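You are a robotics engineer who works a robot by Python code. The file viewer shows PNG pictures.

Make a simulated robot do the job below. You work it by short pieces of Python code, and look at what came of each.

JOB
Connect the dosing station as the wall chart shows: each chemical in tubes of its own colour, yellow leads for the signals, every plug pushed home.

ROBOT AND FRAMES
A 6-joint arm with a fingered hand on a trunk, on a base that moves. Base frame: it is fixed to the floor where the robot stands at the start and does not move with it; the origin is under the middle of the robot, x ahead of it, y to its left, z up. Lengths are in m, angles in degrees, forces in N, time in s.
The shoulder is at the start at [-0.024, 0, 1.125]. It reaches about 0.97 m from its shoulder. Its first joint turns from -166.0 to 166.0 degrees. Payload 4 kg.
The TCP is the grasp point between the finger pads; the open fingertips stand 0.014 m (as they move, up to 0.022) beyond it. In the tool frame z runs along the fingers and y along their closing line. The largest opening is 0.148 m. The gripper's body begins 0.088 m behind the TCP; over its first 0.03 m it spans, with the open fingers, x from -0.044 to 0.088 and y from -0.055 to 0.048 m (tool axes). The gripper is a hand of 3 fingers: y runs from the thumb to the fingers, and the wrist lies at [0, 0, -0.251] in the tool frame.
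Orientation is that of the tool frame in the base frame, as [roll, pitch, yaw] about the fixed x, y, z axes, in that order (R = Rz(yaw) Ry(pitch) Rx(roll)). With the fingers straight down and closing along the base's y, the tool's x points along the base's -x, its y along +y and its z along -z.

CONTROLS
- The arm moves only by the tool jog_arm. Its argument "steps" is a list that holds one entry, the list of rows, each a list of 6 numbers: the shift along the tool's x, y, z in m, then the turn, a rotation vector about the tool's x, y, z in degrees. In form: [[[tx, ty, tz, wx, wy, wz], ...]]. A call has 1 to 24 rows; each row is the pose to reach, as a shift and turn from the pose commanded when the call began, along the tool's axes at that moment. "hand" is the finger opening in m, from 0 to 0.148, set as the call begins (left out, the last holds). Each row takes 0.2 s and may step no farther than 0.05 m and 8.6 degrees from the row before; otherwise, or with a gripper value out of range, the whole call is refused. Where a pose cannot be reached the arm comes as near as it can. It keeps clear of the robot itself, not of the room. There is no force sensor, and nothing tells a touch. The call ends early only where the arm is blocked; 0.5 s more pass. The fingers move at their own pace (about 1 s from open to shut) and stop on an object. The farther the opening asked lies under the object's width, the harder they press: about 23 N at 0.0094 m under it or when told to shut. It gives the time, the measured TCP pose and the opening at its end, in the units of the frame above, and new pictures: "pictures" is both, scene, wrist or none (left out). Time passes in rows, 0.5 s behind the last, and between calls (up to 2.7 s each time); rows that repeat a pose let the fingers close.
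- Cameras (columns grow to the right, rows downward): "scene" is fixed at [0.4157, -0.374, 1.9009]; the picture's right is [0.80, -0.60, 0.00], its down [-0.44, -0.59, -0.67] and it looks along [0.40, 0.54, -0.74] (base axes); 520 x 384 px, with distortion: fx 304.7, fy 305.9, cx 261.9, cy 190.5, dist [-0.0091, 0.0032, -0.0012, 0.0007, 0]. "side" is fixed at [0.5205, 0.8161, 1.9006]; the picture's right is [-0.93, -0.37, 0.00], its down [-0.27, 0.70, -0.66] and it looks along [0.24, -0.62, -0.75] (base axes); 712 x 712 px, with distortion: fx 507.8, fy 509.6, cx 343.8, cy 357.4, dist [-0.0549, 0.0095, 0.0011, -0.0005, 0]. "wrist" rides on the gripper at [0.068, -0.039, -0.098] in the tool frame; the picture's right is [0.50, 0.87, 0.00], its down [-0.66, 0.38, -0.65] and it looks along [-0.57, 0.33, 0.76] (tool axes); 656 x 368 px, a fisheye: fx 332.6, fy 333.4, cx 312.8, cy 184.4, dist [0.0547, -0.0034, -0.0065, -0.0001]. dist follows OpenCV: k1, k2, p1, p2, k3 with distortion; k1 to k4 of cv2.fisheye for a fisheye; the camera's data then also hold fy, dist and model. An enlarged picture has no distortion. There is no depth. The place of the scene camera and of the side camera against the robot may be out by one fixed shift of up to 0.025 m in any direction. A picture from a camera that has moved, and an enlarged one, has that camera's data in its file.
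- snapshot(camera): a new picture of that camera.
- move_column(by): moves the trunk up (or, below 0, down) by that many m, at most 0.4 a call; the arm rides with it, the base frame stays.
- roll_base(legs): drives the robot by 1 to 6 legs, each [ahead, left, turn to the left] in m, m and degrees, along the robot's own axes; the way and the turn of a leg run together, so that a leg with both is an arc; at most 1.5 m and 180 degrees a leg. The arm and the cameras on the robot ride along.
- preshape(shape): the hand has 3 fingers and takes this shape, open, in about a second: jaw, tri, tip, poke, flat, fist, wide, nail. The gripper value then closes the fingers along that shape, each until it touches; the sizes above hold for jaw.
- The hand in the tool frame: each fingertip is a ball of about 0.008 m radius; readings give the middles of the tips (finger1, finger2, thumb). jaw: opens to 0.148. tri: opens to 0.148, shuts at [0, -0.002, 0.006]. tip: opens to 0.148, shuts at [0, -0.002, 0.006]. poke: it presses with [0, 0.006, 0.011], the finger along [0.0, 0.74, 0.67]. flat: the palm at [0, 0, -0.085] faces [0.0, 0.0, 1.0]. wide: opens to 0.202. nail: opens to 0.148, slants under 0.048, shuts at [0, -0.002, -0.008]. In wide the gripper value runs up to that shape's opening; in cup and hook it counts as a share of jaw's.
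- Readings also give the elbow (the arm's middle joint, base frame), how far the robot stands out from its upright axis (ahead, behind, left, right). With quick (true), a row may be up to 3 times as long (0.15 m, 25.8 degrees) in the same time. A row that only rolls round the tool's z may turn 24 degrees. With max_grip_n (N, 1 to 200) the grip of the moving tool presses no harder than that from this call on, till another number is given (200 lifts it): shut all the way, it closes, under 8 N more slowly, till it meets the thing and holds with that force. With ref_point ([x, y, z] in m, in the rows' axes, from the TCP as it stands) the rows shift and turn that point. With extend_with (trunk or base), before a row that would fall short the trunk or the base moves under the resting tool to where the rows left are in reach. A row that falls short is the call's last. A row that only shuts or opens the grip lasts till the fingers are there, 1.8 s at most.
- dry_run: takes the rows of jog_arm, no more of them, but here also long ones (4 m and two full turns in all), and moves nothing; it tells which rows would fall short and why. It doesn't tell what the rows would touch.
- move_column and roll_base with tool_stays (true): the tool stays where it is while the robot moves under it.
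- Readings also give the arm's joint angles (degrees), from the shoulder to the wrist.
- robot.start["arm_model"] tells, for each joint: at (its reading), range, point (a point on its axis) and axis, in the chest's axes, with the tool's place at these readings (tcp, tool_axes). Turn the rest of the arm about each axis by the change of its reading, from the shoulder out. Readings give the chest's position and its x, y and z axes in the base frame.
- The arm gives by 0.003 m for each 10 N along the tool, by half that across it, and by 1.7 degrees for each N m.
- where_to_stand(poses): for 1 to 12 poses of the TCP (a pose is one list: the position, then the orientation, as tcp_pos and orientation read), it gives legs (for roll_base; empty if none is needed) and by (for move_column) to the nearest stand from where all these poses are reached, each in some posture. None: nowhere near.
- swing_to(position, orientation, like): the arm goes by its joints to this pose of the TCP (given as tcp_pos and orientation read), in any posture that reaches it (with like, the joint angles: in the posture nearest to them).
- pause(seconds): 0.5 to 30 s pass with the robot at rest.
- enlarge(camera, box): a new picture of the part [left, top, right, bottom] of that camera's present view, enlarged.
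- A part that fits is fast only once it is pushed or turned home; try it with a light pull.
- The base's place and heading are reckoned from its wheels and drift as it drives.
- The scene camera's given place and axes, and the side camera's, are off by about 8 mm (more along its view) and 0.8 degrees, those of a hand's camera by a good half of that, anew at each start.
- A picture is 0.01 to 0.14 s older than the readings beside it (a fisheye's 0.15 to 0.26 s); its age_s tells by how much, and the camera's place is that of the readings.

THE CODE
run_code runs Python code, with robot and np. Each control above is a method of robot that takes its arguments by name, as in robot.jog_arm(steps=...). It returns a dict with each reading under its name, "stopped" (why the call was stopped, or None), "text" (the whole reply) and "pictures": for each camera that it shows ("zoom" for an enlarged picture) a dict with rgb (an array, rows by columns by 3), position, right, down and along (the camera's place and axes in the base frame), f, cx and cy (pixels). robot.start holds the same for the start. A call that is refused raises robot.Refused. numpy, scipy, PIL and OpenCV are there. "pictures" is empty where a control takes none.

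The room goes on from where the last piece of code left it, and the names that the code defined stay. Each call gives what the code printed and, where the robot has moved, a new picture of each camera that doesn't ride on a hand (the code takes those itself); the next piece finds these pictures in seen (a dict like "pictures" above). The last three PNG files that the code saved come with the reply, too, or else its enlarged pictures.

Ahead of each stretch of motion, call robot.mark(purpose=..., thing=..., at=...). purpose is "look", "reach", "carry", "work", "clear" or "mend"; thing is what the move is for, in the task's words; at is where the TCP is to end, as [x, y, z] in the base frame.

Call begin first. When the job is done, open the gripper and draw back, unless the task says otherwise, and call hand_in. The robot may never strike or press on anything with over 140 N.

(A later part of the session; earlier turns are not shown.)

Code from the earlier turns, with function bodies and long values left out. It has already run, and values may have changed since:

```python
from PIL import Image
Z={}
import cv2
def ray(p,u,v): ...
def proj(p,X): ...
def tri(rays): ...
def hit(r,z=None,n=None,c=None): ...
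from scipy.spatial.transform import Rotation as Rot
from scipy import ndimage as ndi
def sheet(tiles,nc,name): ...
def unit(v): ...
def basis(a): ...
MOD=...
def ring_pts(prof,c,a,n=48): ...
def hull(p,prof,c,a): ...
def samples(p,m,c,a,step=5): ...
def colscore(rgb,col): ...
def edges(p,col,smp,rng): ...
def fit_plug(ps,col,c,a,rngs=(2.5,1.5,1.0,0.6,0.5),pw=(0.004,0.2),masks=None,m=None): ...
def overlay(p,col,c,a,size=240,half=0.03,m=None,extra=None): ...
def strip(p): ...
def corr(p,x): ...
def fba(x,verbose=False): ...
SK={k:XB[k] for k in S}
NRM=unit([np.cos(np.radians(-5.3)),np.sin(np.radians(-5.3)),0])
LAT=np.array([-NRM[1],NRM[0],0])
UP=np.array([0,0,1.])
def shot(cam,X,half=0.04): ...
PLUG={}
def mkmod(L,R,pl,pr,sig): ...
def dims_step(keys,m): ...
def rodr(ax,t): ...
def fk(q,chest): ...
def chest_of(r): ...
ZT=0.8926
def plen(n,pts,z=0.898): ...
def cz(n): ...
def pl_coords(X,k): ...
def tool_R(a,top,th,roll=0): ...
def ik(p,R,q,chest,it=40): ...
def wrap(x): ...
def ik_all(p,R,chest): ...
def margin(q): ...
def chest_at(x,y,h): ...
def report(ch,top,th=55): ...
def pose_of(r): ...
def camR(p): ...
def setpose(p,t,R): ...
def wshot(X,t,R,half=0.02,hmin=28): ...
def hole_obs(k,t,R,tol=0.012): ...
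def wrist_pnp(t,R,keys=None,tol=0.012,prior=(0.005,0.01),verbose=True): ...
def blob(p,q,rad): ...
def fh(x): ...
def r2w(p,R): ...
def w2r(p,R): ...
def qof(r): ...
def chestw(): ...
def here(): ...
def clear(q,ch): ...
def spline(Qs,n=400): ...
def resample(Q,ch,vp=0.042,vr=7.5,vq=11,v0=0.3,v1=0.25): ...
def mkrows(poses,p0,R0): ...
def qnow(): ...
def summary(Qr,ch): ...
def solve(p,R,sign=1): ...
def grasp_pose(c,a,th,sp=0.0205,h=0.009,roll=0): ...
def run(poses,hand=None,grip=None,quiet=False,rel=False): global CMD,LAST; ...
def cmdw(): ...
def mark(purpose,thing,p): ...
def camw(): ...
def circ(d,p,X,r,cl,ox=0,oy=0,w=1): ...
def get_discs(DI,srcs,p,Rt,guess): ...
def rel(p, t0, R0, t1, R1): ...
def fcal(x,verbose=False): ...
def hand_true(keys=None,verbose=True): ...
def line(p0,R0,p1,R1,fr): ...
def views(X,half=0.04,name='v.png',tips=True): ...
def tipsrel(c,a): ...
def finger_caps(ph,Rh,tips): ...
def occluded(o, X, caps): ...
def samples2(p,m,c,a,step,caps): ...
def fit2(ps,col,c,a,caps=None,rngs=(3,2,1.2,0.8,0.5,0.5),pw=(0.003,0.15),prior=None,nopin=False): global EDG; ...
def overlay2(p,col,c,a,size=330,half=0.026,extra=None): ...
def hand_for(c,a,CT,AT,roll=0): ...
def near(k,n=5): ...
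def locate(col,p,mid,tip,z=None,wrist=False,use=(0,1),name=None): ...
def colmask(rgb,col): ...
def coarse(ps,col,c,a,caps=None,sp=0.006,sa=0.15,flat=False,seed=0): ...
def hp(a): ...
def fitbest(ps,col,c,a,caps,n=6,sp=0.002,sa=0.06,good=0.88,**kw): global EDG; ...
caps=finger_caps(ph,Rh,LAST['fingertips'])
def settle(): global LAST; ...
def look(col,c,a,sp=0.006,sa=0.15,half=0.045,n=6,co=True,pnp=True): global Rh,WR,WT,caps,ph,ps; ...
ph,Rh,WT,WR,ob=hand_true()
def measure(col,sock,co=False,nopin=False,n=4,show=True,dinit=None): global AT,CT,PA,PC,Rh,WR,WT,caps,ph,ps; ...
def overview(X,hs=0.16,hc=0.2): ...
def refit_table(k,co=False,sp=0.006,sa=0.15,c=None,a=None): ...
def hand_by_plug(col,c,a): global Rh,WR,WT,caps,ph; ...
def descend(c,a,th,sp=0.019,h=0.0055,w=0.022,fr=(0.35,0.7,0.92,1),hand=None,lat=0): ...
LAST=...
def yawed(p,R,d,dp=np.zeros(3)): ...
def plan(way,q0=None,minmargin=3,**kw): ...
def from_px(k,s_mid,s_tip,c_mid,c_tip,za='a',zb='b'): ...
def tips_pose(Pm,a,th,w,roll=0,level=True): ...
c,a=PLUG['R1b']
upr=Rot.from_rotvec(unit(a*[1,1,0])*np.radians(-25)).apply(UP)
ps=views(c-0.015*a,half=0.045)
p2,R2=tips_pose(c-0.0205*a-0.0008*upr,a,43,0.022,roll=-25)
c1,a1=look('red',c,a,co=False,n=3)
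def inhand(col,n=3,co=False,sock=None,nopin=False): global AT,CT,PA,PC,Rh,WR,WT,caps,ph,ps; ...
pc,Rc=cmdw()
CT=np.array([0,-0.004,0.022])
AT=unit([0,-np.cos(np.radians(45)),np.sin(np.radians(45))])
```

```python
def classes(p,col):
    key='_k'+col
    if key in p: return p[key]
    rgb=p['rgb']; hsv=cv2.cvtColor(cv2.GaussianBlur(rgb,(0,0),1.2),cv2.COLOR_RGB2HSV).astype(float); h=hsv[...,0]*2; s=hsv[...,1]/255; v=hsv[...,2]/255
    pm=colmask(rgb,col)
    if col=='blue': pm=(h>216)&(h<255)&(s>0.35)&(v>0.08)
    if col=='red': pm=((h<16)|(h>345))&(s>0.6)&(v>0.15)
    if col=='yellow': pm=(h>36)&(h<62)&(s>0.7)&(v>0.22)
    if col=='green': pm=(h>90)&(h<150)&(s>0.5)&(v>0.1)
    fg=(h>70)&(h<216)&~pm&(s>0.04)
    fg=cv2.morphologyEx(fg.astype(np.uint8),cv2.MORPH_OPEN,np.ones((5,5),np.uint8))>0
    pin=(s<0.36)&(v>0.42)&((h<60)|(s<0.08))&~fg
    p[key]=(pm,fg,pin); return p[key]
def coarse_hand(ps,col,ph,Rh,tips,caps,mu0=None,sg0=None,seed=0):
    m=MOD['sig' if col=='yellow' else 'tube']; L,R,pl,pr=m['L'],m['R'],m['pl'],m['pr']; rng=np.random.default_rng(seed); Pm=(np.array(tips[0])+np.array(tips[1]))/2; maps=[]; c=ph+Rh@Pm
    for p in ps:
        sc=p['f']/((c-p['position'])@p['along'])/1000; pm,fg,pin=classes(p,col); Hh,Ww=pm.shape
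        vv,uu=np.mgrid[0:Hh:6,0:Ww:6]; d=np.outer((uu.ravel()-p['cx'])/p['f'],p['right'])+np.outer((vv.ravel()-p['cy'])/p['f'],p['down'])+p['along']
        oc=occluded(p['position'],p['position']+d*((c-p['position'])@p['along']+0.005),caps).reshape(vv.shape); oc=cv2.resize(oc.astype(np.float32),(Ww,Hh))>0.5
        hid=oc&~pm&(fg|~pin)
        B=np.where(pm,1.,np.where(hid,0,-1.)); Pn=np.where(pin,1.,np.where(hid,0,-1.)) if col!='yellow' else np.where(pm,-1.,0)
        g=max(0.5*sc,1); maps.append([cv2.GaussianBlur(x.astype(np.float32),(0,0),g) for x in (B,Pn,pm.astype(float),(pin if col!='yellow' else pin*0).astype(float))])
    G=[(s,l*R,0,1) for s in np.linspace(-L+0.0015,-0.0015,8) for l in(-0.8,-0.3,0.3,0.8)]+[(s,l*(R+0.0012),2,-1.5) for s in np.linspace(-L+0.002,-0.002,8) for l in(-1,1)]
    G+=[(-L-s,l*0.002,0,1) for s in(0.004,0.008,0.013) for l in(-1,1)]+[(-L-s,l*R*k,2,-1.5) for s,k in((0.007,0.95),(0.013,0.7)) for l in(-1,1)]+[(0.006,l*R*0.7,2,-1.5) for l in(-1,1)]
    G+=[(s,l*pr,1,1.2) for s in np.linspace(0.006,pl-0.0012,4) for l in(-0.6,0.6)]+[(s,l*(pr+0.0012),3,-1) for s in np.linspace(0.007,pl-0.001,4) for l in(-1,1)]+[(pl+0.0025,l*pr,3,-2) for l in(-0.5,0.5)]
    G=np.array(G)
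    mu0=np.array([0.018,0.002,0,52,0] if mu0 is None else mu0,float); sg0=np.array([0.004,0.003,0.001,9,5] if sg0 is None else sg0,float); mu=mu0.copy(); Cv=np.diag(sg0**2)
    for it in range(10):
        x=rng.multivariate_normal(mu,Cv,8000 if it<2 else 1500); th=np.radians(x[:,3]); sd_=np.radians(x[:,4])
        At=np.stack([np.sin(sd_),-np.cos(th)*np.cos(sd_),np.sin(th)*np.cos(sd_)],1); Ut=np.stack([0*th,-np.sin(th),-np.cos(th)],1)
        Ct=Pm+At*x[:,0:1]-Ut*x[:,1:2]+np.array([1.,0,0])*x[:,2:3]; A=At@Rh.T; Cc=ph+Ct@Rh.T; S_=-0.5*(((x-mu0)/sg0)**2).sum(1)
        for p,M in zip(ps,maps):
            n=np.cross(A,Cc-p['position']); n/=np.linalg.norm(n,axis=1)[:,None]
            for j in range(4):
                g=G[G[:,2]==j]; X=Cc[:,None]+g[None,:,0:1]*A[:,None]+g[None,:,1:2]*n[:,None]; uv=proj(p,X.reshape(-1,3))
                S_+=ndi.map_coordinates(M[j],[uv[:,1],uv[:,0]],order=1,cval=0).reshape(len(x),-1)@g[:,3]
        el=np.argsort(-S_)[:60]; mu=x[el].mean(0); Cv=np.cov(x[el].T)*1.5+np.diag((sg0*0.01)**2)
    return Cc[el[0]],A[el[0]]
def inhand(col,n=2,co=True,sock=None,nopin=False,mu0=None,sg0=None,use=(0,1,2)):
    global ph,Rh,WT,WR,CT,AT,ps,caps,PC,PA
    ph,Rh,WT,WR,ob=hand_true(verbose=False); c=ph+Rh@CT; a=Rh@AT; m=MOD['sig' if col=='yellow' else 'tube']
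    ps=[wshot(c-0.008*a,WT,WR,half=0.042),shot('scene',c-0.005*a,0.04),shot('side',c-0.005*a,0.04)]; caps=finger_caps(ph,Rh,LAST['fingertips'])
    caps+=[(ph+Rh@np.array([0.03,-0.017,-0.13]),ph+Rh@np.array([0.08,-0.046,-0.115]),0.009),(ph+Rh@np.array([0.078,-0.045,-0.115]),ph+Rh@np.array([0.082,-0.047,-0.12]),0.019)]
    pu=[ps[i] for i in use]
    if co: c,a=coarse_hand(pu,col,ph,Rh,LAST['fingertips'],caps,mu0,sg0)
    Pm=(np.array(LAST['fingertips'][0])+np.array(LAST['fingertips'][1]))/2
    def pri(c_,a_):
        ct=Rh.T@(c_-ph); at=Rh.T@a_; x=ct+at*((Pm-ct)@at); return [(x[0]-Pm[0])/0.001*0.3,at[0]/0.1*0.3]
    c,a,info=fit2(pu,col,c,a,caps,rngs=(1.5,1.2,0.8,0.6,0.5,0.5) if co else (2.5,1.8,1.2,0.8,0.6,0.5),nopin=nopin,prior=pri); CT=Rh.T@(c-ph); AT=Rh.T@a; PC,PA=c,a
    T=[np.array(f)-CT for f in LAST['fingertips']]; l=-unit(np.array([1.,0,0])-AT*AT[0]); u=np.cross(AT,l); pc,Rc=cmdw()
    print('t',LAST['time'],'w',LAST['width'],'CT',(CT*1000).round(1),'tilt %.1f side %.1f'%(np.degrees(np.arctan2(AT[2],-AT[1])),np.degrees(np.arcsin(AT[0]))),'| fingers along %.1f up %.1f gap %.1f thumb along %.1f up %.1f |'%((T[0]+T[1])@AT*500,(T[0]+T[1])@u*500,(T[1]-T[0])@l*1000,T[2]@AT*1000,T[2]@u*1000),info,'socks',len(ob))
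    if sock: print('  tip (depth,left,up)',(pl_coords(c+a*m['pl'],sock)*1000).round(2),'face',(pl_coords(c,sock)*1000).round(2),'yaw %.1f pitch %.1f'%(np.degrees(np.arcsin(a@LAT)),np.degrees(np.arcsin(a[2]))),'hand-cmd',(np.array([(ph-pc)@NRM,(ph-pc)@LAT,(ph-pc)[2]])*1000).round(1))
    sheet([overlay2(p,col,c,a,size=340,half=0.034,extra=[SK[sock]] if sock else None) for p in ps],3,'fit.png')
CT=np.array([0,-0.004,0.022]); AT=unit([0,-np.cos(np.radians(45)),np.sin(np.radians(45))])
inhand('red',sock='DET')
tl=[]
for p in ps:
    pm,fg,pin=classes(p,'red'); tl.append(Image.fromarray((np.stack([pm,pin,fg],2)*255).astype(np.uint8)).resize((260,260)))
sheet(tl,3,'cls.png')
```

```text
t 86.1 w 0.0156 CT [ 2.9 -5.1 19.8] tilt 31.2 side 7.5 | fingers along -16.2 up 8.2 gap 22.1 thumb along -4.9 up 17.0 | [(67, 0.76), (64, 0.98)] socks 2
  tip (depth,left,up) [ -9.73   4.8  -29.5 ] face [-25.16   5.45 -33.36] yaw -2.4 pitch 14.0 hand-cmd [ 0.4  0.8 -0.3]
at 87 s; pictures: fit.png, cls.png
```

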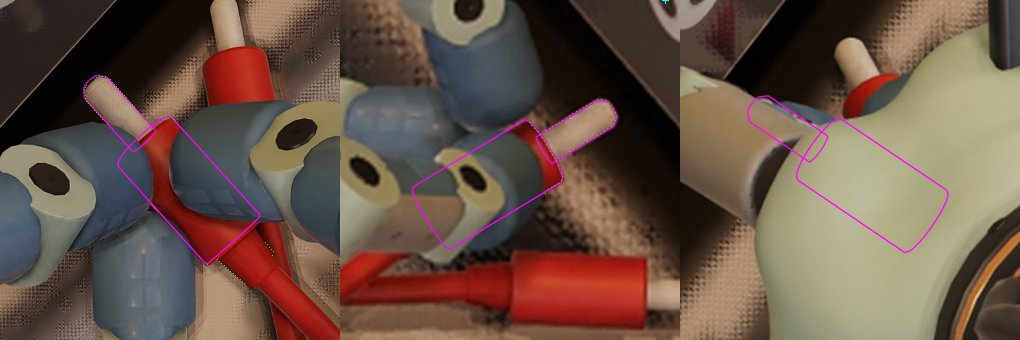

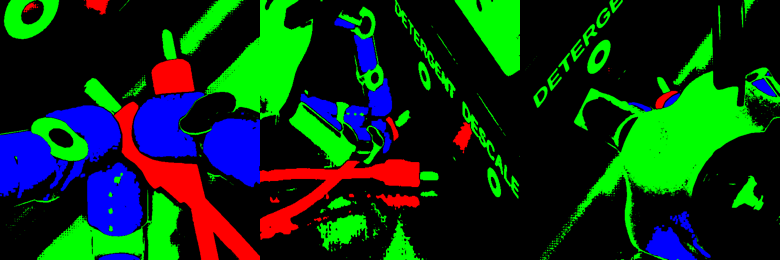

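```python
def move_plug(c,a,roll):
    p,R=hand_for(c,a,CT,AT,roll); pc,Rc=cmdw(); return p-(ph-pc),R
def dirv(h,p=0): h,p=np.radians([h,p]); return np.array([np.cos(h)*np.cos(p),np.sin(h)*np.cos(p),np.sin(p)])
mark('mend','first plug of a red tube, laid clear of its twin',np.array([0.885,0.315,0.92]))
poses=plan([move_plug(np.array([0.948,0.35,0.927]),dirv(-18,13),-20),move_plug(np.array([0.915,0.308,0.924]),dirv(-42,8),-8),move_plug(np.array([0.895,0.295,0.904]),dirv(-50,2),0)],vp=0.015,vr=5)
run(poses)
pc,Rc=cmdw()
run([(pc,Rc),(pc+[0,0,0.012],Rc),(pc+[0,0,0.035],Rc)],hand=0.024)
```

```text
rows 12 min clear 0.018 table0 at 11 margin 56 min|q6| 40 end q [-19.  39.  91. -54.  40. -78.]
t 89.7 tcp [0.883, 0.3103, 0.9274] err [2.1 1.8 2. ] [-0.1 -0.3  0. ] w 0.0112 tips [[0.0121, 0.0066, 0.0057], [-0.0122, 0.0072, 0.0066], [0.0, -0.0134, 0.0059]] q [-19.2  38.5  90.6 -54.3  39.9 -77.3] stop None
t 91.0 tcp [0.883, 0.3077, 0.9607] err [ 2.  -0.8  0.3] [-0.1 -0.1  0. ] w 0.0229 tips [[0.0168, 0.0104, 0.0054], [-0.0172, 0.0101, 0.0058], [0.0009, -0.0202, 0.0056]] q [-19.2  35.3  90.2 -50.9  42.1 -81.8] stop None
at 91 s; pictures: scene, side
```

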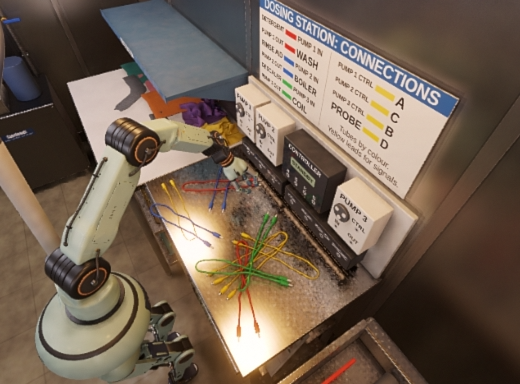

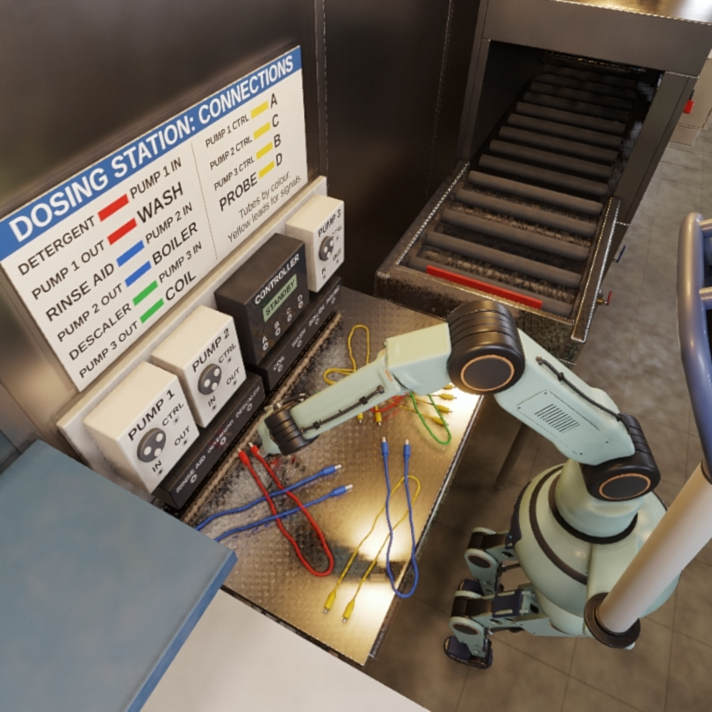

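```python
ph,Rh,WT,WR,ob=hand_true(); overview(np.array([0.88,0.37,0.90]),0.16,0.18)
```

```text
pnp ['P2IN', 'DESC'] dt [-0.7801  0.723  -0.3054] dr [-0.0052  0.0149  0.0347] res [0.01 0.  ]
at 91 s; pictures: v.png
```

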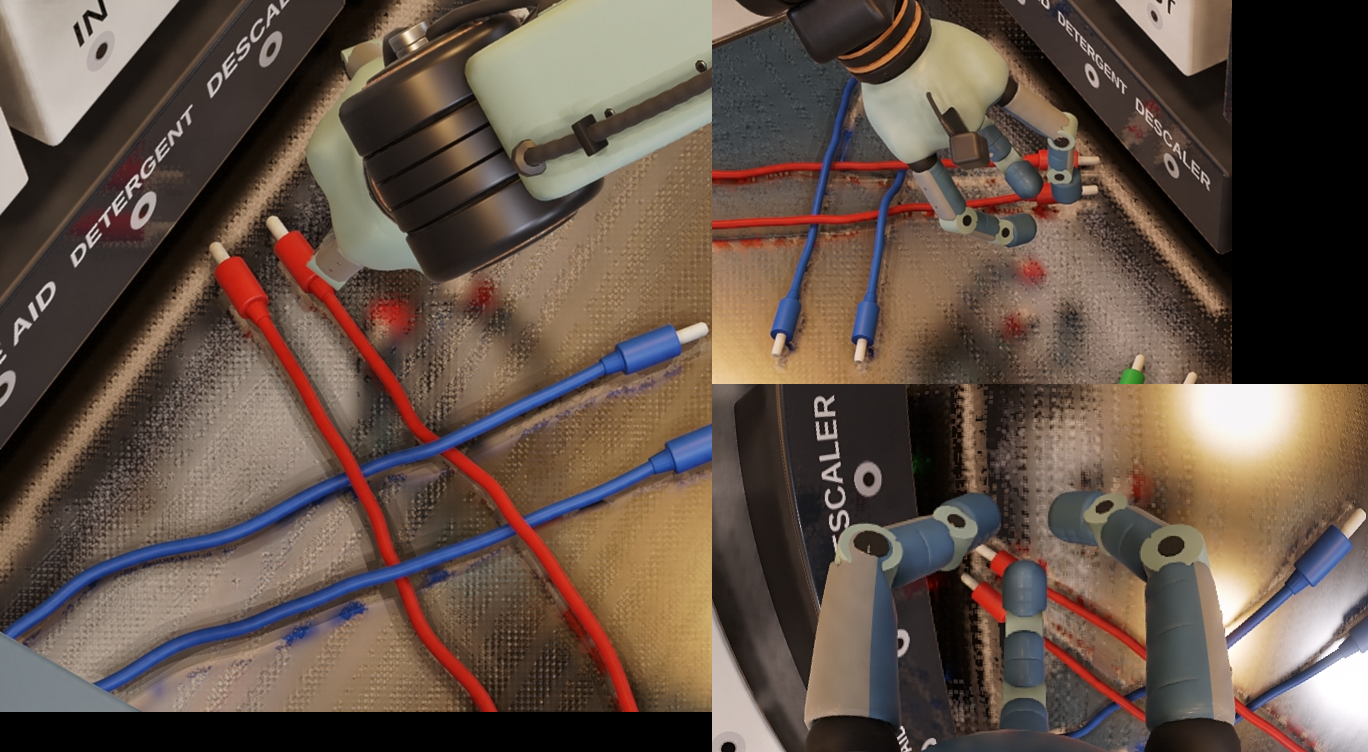

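```python
tl=from_px('R1a',(240,282),(214,243),(1060,160),(1099,161))+from_px('R1b',(298,256),(271,217),(1058,193),(1097,190))
tl+=from_px('B1a',(649,351),(707,327),(866,320),(860,361))
sheet(tl,6,'fit.png')
(ca,aa),(cb,ab)=PLUG['R1a'],PLUG['R1b']; l=unit(np.cross(UP,aa)); print((cb-ca)@aa,(cb-ca)@l,pl_coords(ca,'DET'),pl_coords(cb,'DET'))
for uv in [(357,478),(440,445),(395,568),(520,525)]: print(hit(ray(Z['a'],*uv),z=0.899))
```

```text
R1a [0.9573 0.3522 0.9002] heading -33.6 pitch -4.4 [(165, 0.95), (49, 0.41)]
R1b [0.9385 0.3297 0.9002] heading -30.8 pitch 0.3 [(133, 0.94), (57, 0.81)]
B1a [0.7499 0.3086 0.9002] heading -132.2 pitch -4.9 [(192, 0.99), (119, 0.85)]
-0.0032432529897088104 -0.029090141409530798 [-0.0228 -0.0178 -0.0573] [-0.0394 -0.0418 -0.0573]
[0.8526 0.423  0.899 ]
[0.8259 0.3953 0.899 ]
[0.8183 0.4537 0.899 ]
[0.7771 0.416  0.899 ]
at 91 s; pictures: fit.png
```

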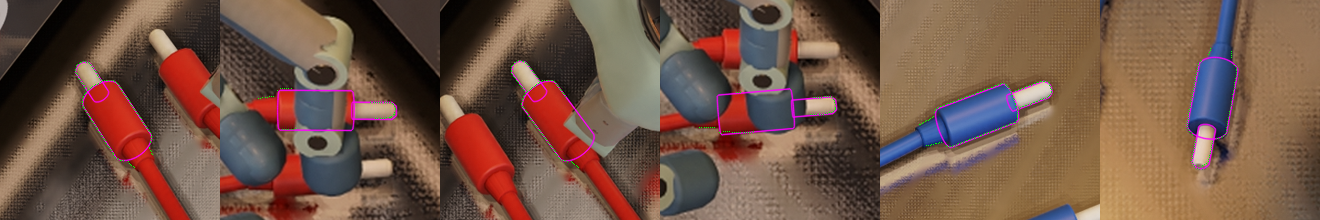

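```python
cb,ab=PLUG['R1b']; ab=unit(ab*[1,1,0]); lb=np.cross(UP,ab); pc,Rc=cmdw(); off=ph-pc; print(off)
mark('work','plug of a red tube, nudged clear of its twin',cb-0.033*ab-0.03*lb)
way=[]
for s_,l,z,dy in [(0.040,-0.015,0.040,-8),(0.034,-0.003,0.028,0),(0.033,-0.003,0.0145,0),(0.033,-0.015,0.0115,-2),(0.034,-0.028,0.010,-6),(0.036,-0.038,0.010,-9),(0.038,-0.036,0.022,-8),(0.036,-0.025,0.036,-6)]:
    Pm=cb-s_*ab+l*lb; Pm[2]=ZT+z; p_,R_=tips_pose(Pm,Rot.from_euler('z',dy,degrees=True).apply(ab),35,0.024); way.append((p_-off,R_))
ca,aa=PLUG['R1a']; Pm=ca-0.023*aa; Pm[2]=ZT+0.032; p1,R1=tips_pose(Pm,aa,47,0.024)
way=line(pc,Rc,*way[0],[0.5])+way+line(*way[-1],p1-off,R1,[0.45,0.85,1]); way[-3][0][2]+=0.006; way[-2][0][2]+=0.003
print([ (round(clear(solve(*w),chestw())[0],3),round(margin(solve(*w)))) for w in way])
run(way)
```

```text
[ 0.0011 -0.     -0.    ]
[(np.float64(0.048), 58), (np.float64(0.043), 59), (np.float64(0.031), 58), (np.float64(0.018), 58), (np.float64(0.015), 57), (np.float64(0.013), 56), (np.float64(0.013), 56), (np.float64(0.025), 55), (np.float64(0.039), 57), (np.float64(0.044), 59), (np.float64(0.036), 62), (np.float64(0.031), 63)]
t 93.9 tcp [0.9358, 0.3644, 0.9429] err [ 1.2 -1.2 -0.2] [ 0.  -0.2  0.1] w 0.023 tips [[0.0168, 0.0104, 0.0054], [-0.018, 0.0095, 0.0065], [0.0009, -0.0202, 0.0056]] q [-24.9  44.1  83.9 -74.5  43.1 -65.5] stop None
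at 94 s; pictures: scene, side
```

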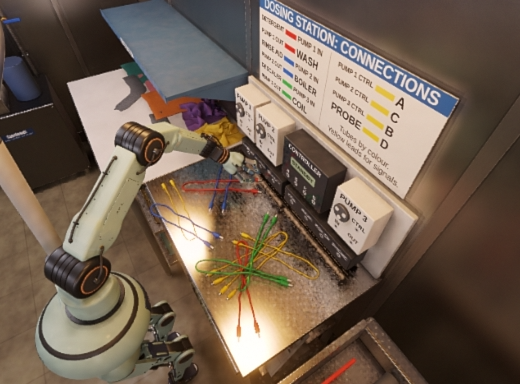

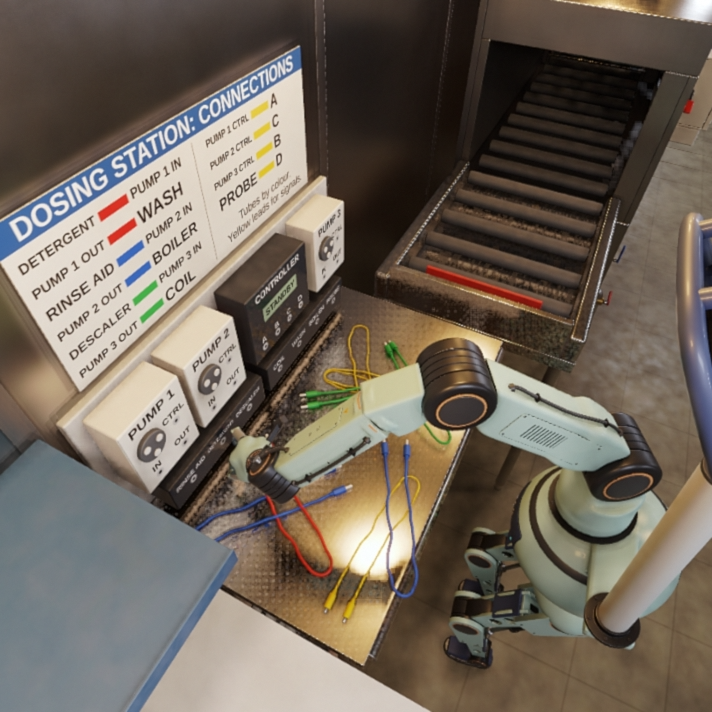

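```python
c1,a1=look('red',*PLUG['R1a'],sp=0.003,sa=0.08); PLUG['R1a']=(c1,a1); overview(np.array([0.91,0.33,0.90]),0.11,0.12)
```

```text
plug [0.9562 0.3514 0.9013] heading -33.0 pitch -5.1 [(123, 0.95), (92, 0.76)] socks ['RINSE']
f1 over table 32.7 along -24.5 lat -15.8 up 22.0 dist 27.1
f2 over table 32.7 along -22.8 lat 19.0 up 22.1 dist 29.2
th over table 55.1 along -5.4 lat -0.1 up 46.1 dist 46.1
at 94 s; pictures: fit.png, v.png
```

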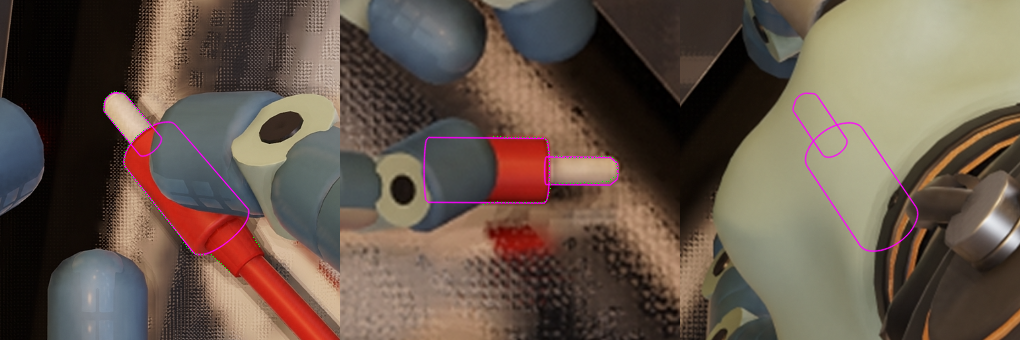

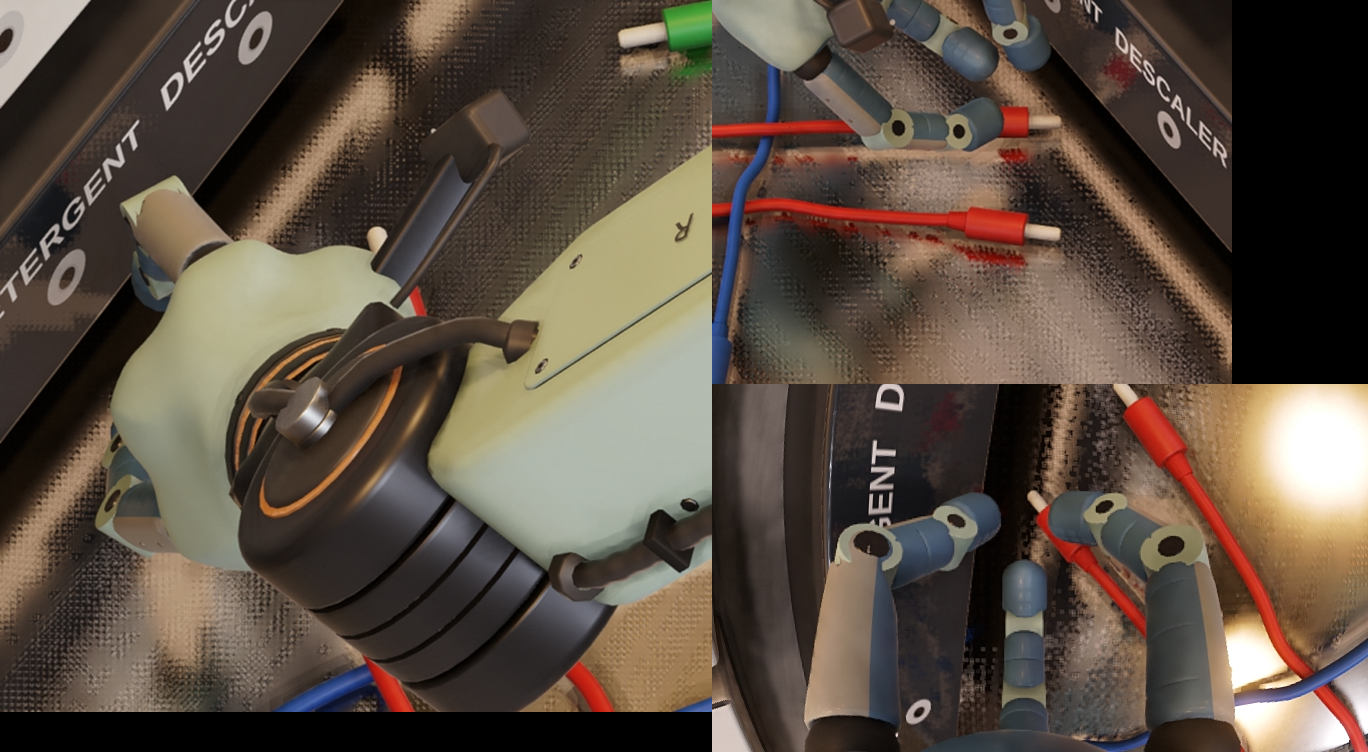

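```python
c,a=PLUG['R1a']; mark('reach','first plug of a red tube',c)
descend(c,a,48,sp=0.0205,w=0.024)
def pinch(col,w=0.012):
    global CT,AT
    run([cmdw()]*2,hand=w); CT=np.array([0,-0.004,0.0185]); AT=unit([0,-np.cos(np.radians(53)),np.sin(np.radians(53))])
pinch('red')
pc,Rc=cmdw(); mark('carry','first plug of a red tube to DETERGENT',SK['DET']-0.025*NRM)
run([(pc+[0,0,z]-NRM*d,Rc) for z,d in ((0.005,0),(0.012,0.002),(0.02,0.005))])
inhand('red',sock='DET')
```

```text
t 95.1 tcp [0.9351, 0.3662, 0.918] err [0.2 2.1 2.2] [-0.2 -0.3 -0. ] w 0.0233 tips [[0.0169, 0.0084, 0.0045], [-0.0163, 0.0081, 0.0067], [0.0009, -0.0202, 0.0056]] q [-24.9  46.7  84.5 -79.5  42.6 -60. ] stop None
t 96.2 tcp [0.9357, 0.366, 0.9173] err [0.8 1.9 1.5] [-0.3 -0.2 -0. ] w 0.0126 tips [[0.014, 0.0052, 0.0054], [-0.014, 0.0064, 0.0064], [0.0008, -0.0132, 0.0049]] q [-24.9  46.8  84.5 -79.5  42.6 -60. ] stop None
t 97.5 tcp [0.9313, 0.3666, 0.9375] err [1.3 2.  1.7] [-0.3 -0.2 -0. ] w 0.0114 tips [[0.0129, 0.0078, 0.0073], [-0.0149, 0.0078, 0.0068], [-0.0001, -0.0138, 0.0058]] q [-25.3  44.3  85.8 -78.   43.1 -61.8] stop None
t 97.5 w 0.0114 CT [-0.6 -6.1 22. ] tilt 44.2 side 2.5 | fingers along -20.4 up 1.0 gap 27.8 thumb along -5.8 up 17.0 | [(96, 0.74), (85, 0.53)] socks 0
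  tip (depth,left,up) [-12.96 -24.43 -36.09] face [-26.69 -16.46 -37.23] yaw -30.0 pitch 4.1 hand-cmd [1.1 2.1 1.7]
at 98 s; pictures: scene, side, fit.png
```

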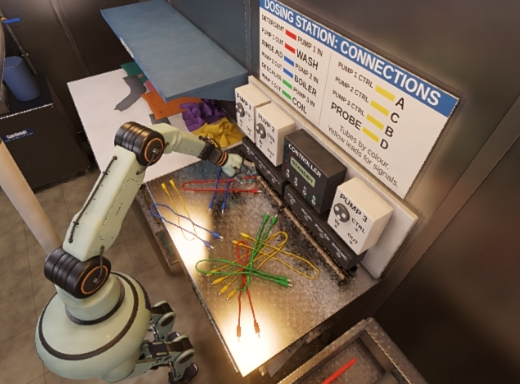

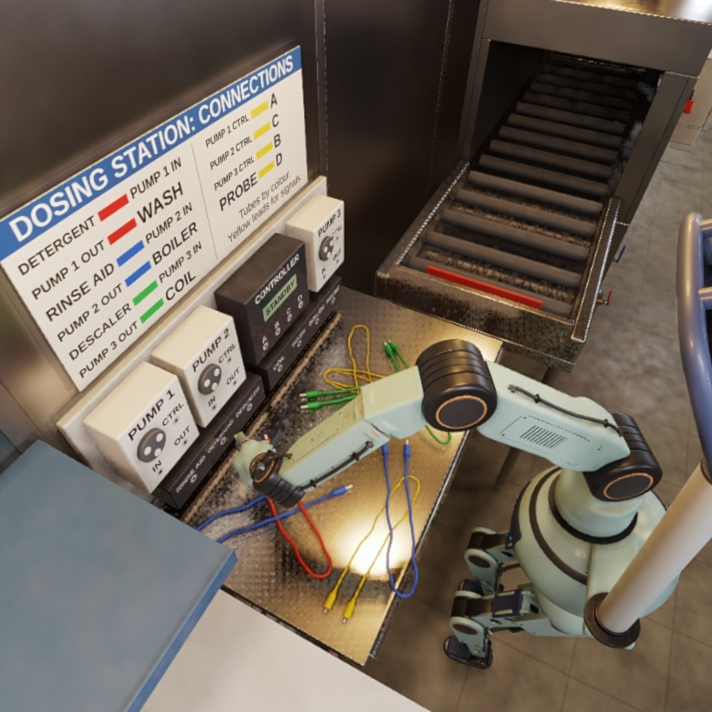

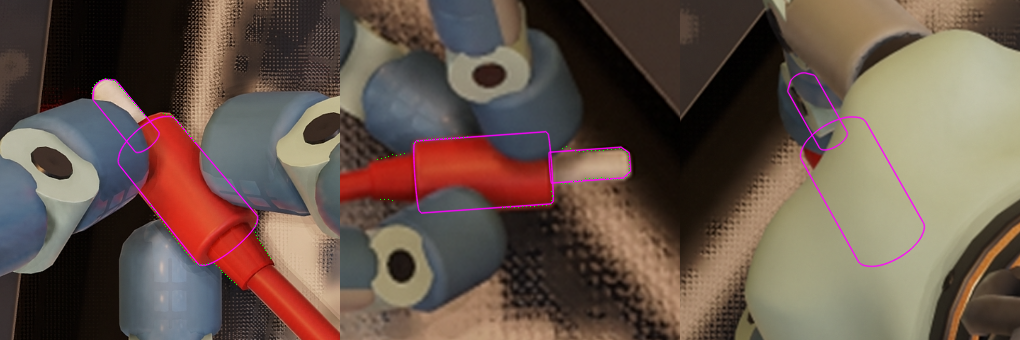

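```python
run([cmdw()]*2,hand=0.007)
inhand('red',sock='DET')
```

```text
t 99.4 tcp [0.9314, 0.3664, 0.9375] err [1.4 1.8 1.7] [-0.3 -0.2 -0.1] w 0.0115 tips [[0.0142, 0.005, 0.0056], [-0.0131, 0.0055, 0.0057], [0.0003, -0.0094, 0.0044]] q [-25.3  44.3  85.7 -78.   43.1 -61.8] stop None
t 99.4 w 0.0115 CT [-0.6 -5.7 23. ] tilt 49.1 side 2.5 | fingers along -20.2 up 3.1 gap 27.3 thumb along -11.6 up 15.0 | [(87, 0.72), (87, 0.51)] socks 0
  tip (depth,left,up) [-12.47 -24.92 -38.41] face [-26.21 -16.89 -38.21] yaw -30.3 pitch -0.7 hand-cmd [1.3 1.9 1.7]
at 101 s; pictures: scene, side, fit.png
```

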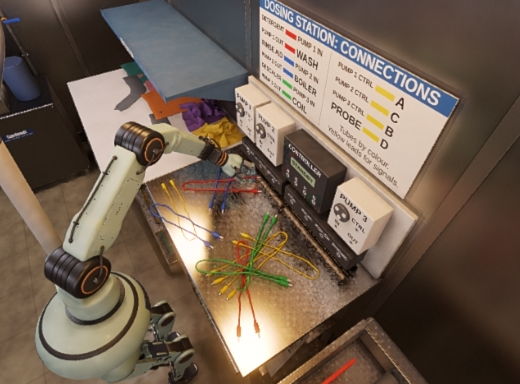

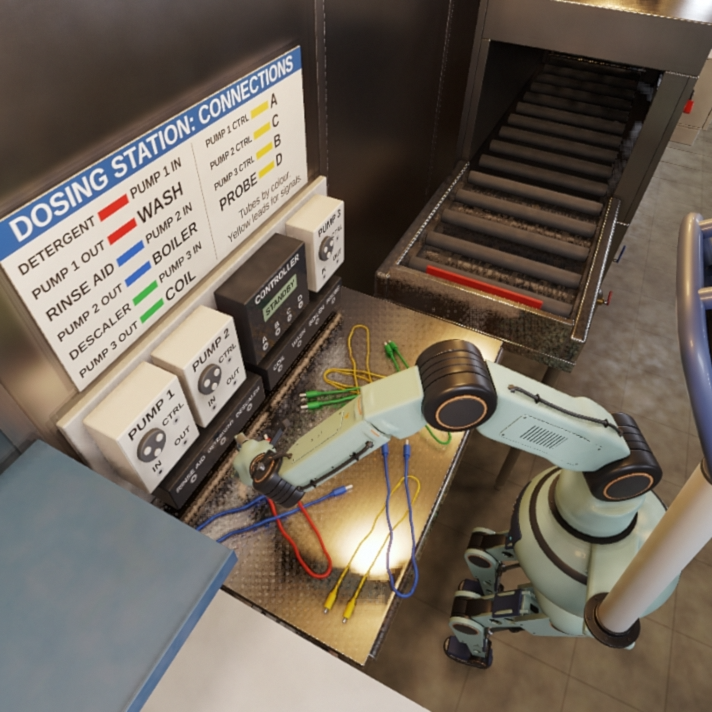

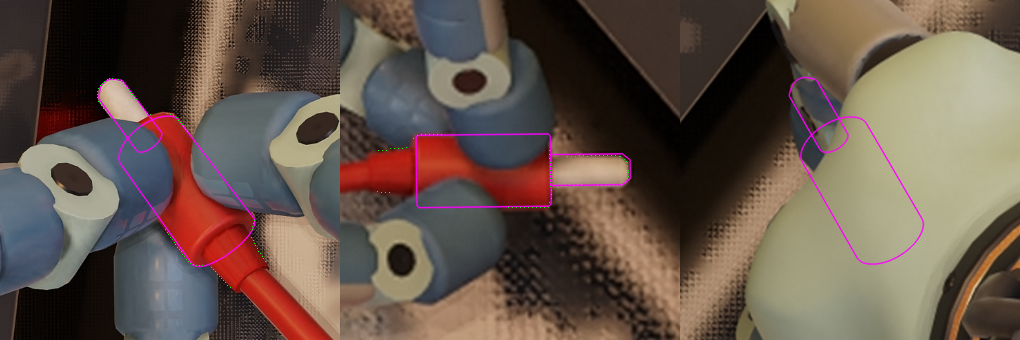

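```python
pc,Rc=cmdw(); pt,Rt=move_plug(SK['DET']-(0.0159+0.010)*NRM,NRM,0)
run(line(pc,Rc,pt,Rt,[0.1,0.25,0.42,0.55]))
inhand('red',sock='DET')
```

```text
t 104.8 tcp [0.9302, 0.3687, 0.9573] err [0.9 0.7 0.6] [-0.  -0.1 -0. ] w 0.0108 tips [[0.0124, 0.0061, 0.0061], [-0.0137, 0.0061, 0.0065], [0.0003, -0.0094, 0.0044]] q [-22.   37.3  96.2 -96.1  29.7 -57.9] stop None
t 104.8 w 0.0108 CT [ 0.8 -5.7 21.8] tilt 53.1 side 1.8 | fingers along -19.5 up -0.2 gap 26.1 thumb along -11.7 up 13.4 | [(92, 0.7), (85, 0.89), (28, 0.96)] socks 3
  tip (depth,left,up) [-11.26 -12.72 -19.11] face [-26.74  -9.2  -17.87] yaw -12.8 pitch -4.5 hand-cmd [1.  1.6 0.2]
at 105 s; pictures: scene, side, fit.png
```

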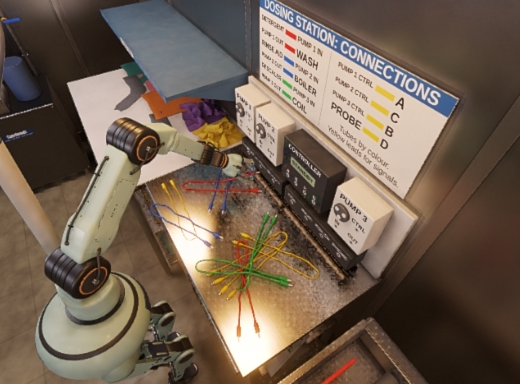

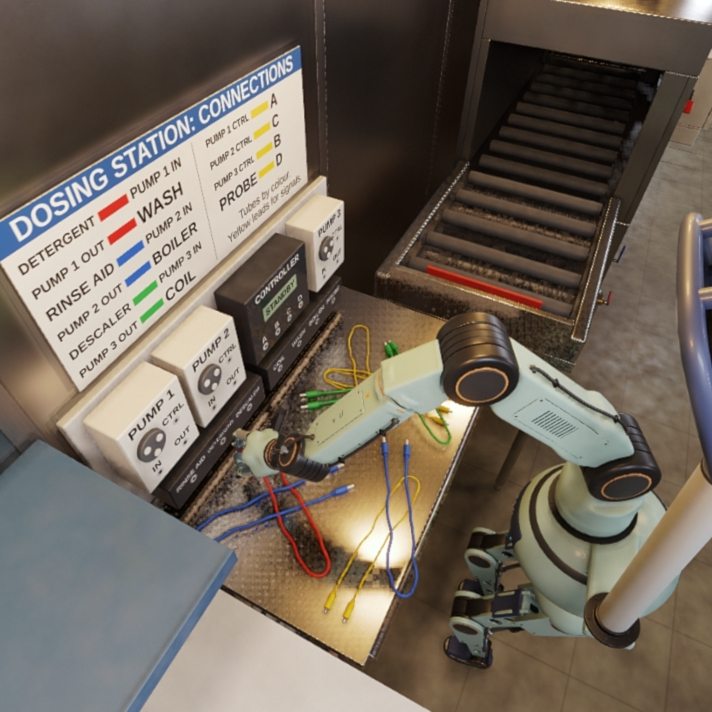

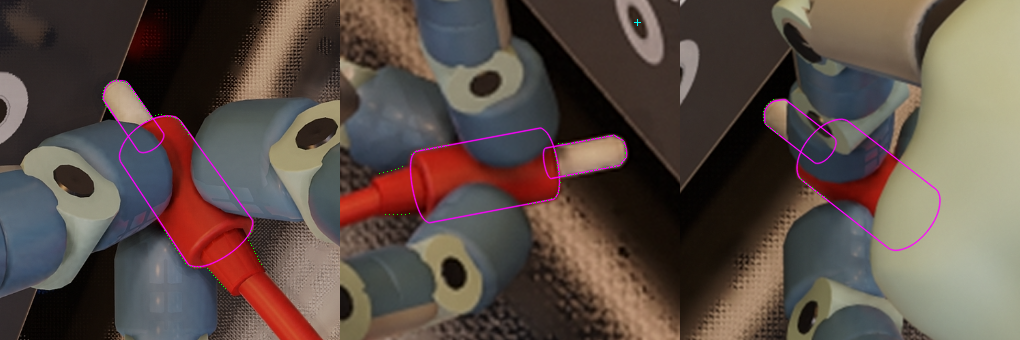

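```python
pc,Rc=cmdw(); pt,Rt=move_plug(SK['DET']-(0.0159+0.006)*NRM,NRM,0)
run(line(pc,Rc,pt,Rt,[0.2,0.5,0.8,1,1]))
inhand('red',sock='DET')
```

```text
t 106.7 tcp [0.9343, 0.3745, 0.9737] err [1.  2.  0.7] [-0.2 -0.   0.3] w 0.0111 tips [[0.0116, 0.006, 0.0056], [-0.0137, 0.0061, 0.0065], [0.0003, -0.0094, 0.0044]] q [ -18.9   34.3  102.3 -127.8   24.2  -38.3] stop None
t 106.7 w 0.0111 CT [ 1.  -5.8 21.7] tilt 50.6 side 3.1 | fingers along -19.7 up 0.8 gap 25.3 thumb along -11.1 up 13.8 | [(90, 0.78), (56, 0.75), (95, 0.81)] socks 5
  tip (depth,left,up) [-5.42 -0.69  0.52] face [-21.32  -0.39  -0.2 ] yaw -1.1 pitch 2.6 hand-cmd [ 1.6  1.4 -0.1]
at 107 s; pictures: scene, side, fit.png
```

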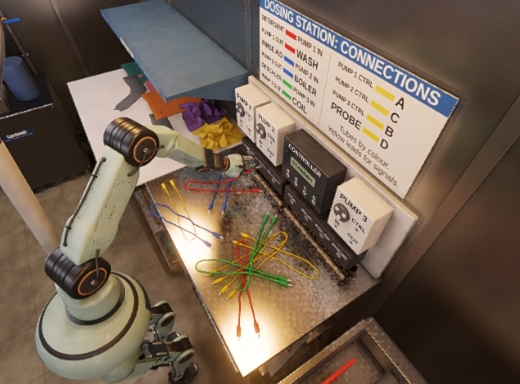

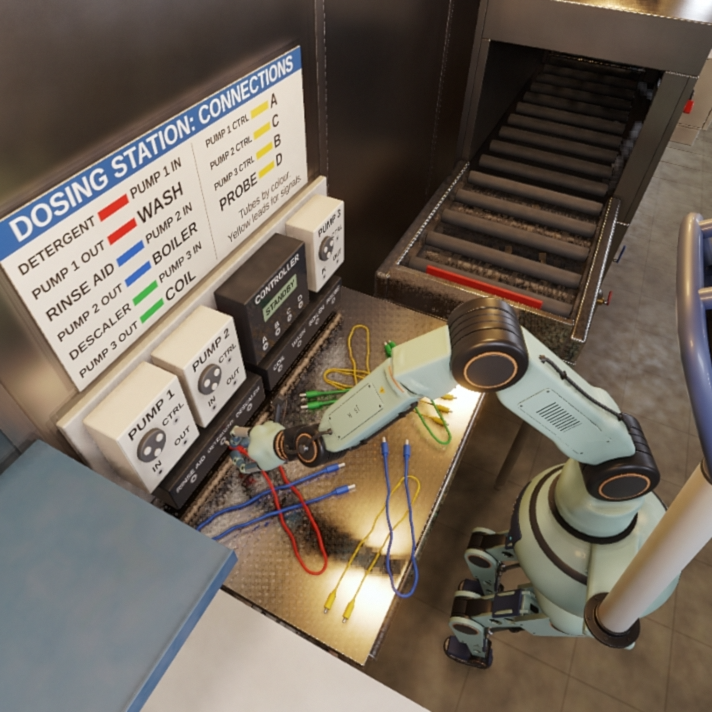

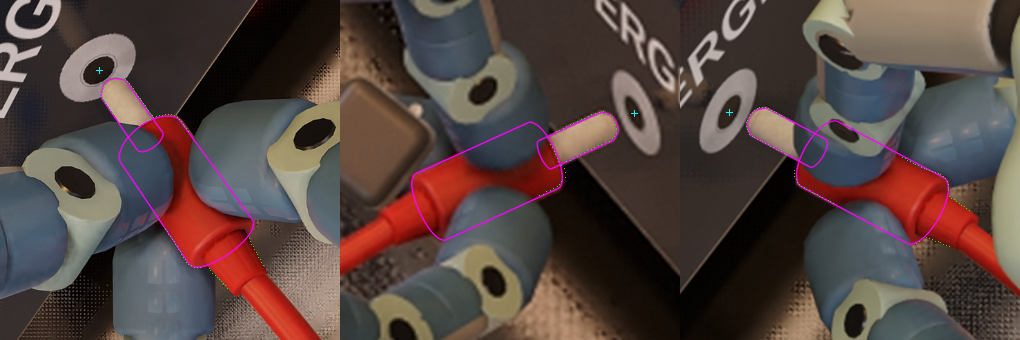

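```python
def aligned(sock,depth,col,gain=1.0,dl=0,du=0):
    """commanded pose that puts the measured plug's tip at this depth on the socket's axis"""
    m=MOD['sig' if col=='yellow' else 'tube']; pc,Rc=cmdw(); tip=PC+PA*m['pl']
    rv=np.cross(PA,NRM)*gain; D=Rot.from_rotvec(rv).as_matrix()
    pn=SK[sock]+depth*NRM+dl*LAT+du*UP+D@(ph-tip)
    return pn-(ph-pc),D@Rc
run([aligned('DET',d,'red') for d in (-0.004,-0.002,0.001,0.004,0.007)])
inhand('red',sock='DET',nopin=True,co=False)
```

```text
t 108.8 tcp [0.946, 0.3726, 0.9763] err [-0.1  1.3  2.3] [-0.2 -0.1 -0. ] w 0.0109 tips [[0.0116, 0.006, 0.0056], [-0.0137, 0.0061, 0.0065], [0.0003, -0.0094, 0.0044]] q [ -17.8   34.9   98.6 -119.8   19.4  -47.7] stop None
t 108.8 w 0.0109 CT [ 0.9 -5.4 21.8] tilt 50.4 side 3.1 | fingers along -19.5 up 1.2 gap 25.3 thumb along -10.9 up 14.2 | [(64, 0.86), (33, 0.88), (59, 0.71)] socks 4
  tip (depth,left,up) [ 5.14  0.05 -0.05] face [-10.78   0.13  -0.11] yaw -0.3 pitch 0.2 hand-cmd [-0.2  1.5  0.2]
at 109 s; pictures: scene, side, fit.png
```

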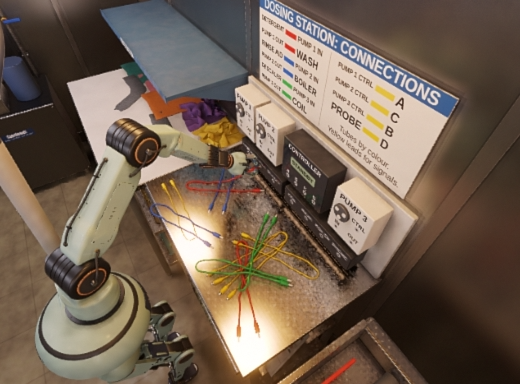

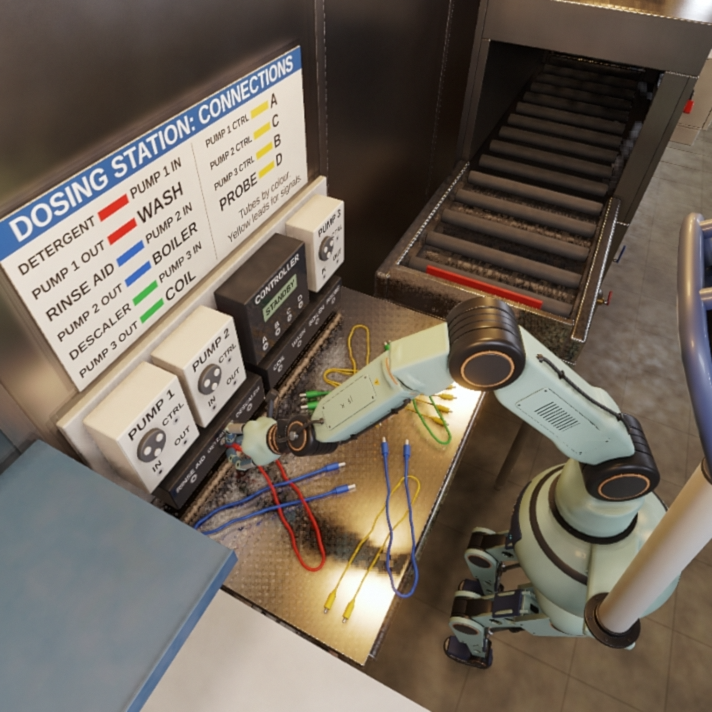

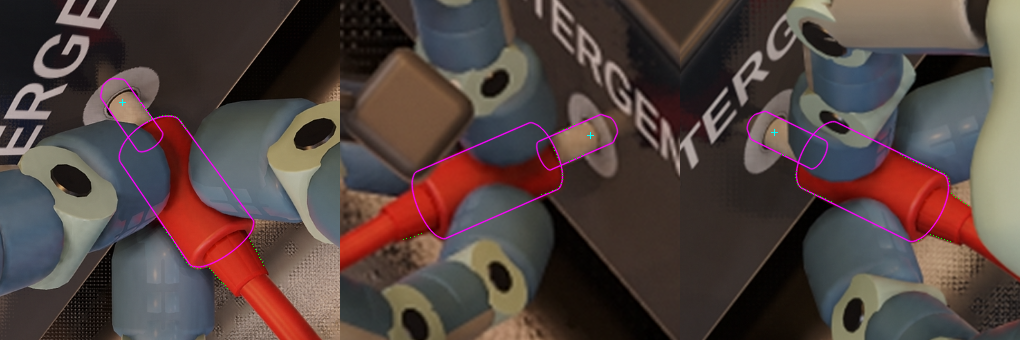

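```python
mark('work','plug of a red tube, pushed home in DETERGENT',SK['DET']-0.02*NRM)
pc,Rc=cmdw(); run([(pc+NRM*d,Rc) for d in (0.003,0.006,0.009,0.012,0.013)])
inhand('red',sock='DET',nopin=True,co=False)
```

```text
t 110.3 tcp [0.957, 0.3725, 0.9746] err [-2.   2.3  0.6] [-0.3 -0.  -0. ] w 0.0115 tips [[0.0131, 0.0052, 0.0056], [-0.0122, 0.0036, 0.0038], [-0.0001, -0.0044, 0.0016]] q [ -17.4   36.    96.  -116.4   18.4  -51.4] stop None
t 110.3 w 0.0115 CT [ 1.4 -4.1 20.4] tilt 48.9 side 3.7 | fingers along -17.5 up 3.9 gap 25.2 thumb along -14.1 up 12.6 | [(55, 0.67), (21, 0.76), (38, 0.84)] socks 3
  tip (depth,left,up) [12.4  -0.14  0.3 ] face [-3.51  0.09 -0.1 ] yaw -0.8 pitch 1.4 hand-cmd [-3.9  2.   0.3]
at 110 s; pictures: scene, side, fit.png
```

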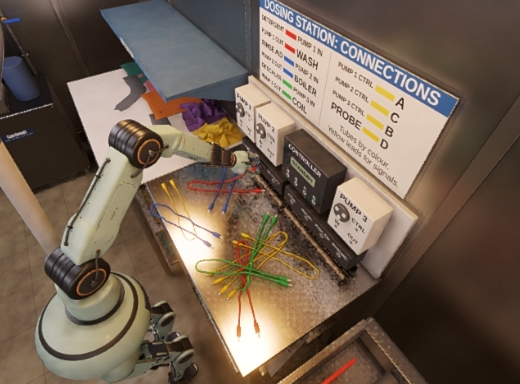

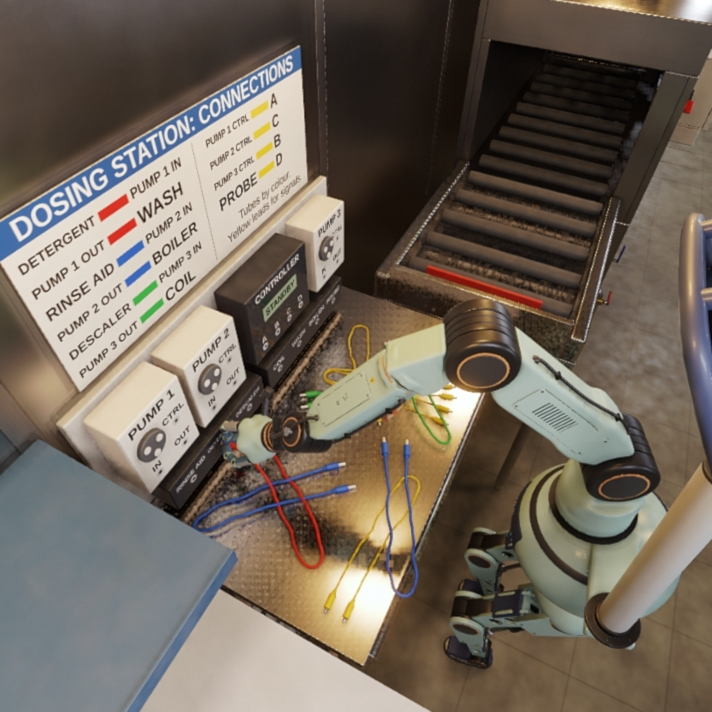

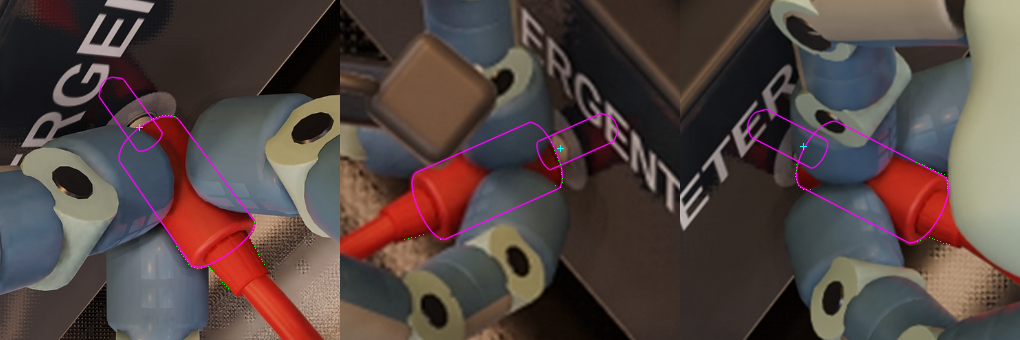

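```python
pc,Rc=cmdw(); run([(pc+NRM*d-UP*z,Rc) for d,z in ((0.0,0.001),(0.0015,0.002),(0.003,0.002),(0.004,0.002),(0.004,0.002))],hand=0.003)
inhand('red',sock='DET',nopin=True,co=False)
```

```text
t 111.8 tcp [0.9579, 0.3716, 0.9748] err [-5.1  1.8  2.8] [-0.2 -0.  -0. ] w 0.0107 tips [[0.0106, 0.0044, 0.0056], [-0.0112, 0.0034, 0.0043], [-0.0003, -0.0025, 0.0008]] q [ -17.2   36.3   95.5 -116.1   18.1  -51.9] stop None
t 111.8 w 0.0107 CT [ 0.5 -1.8 18.6] tilt 47.2 side 2.8 | fingers along -13.9 up 5.1 gap 21.8 thumb along -12.6 up 12.6 | [(49, 0.8), (17, 0.94), (29, 0.72)] socks 3
  tip (depth,left,up) [12.33  0.39  1.26] face [-3.56  0.37  0.34] yaw 0.1 pitch 3.3 hand-cmd [-5.1  1.6  3.4]
at 112 s; pictures: scene, side, fit.png
```

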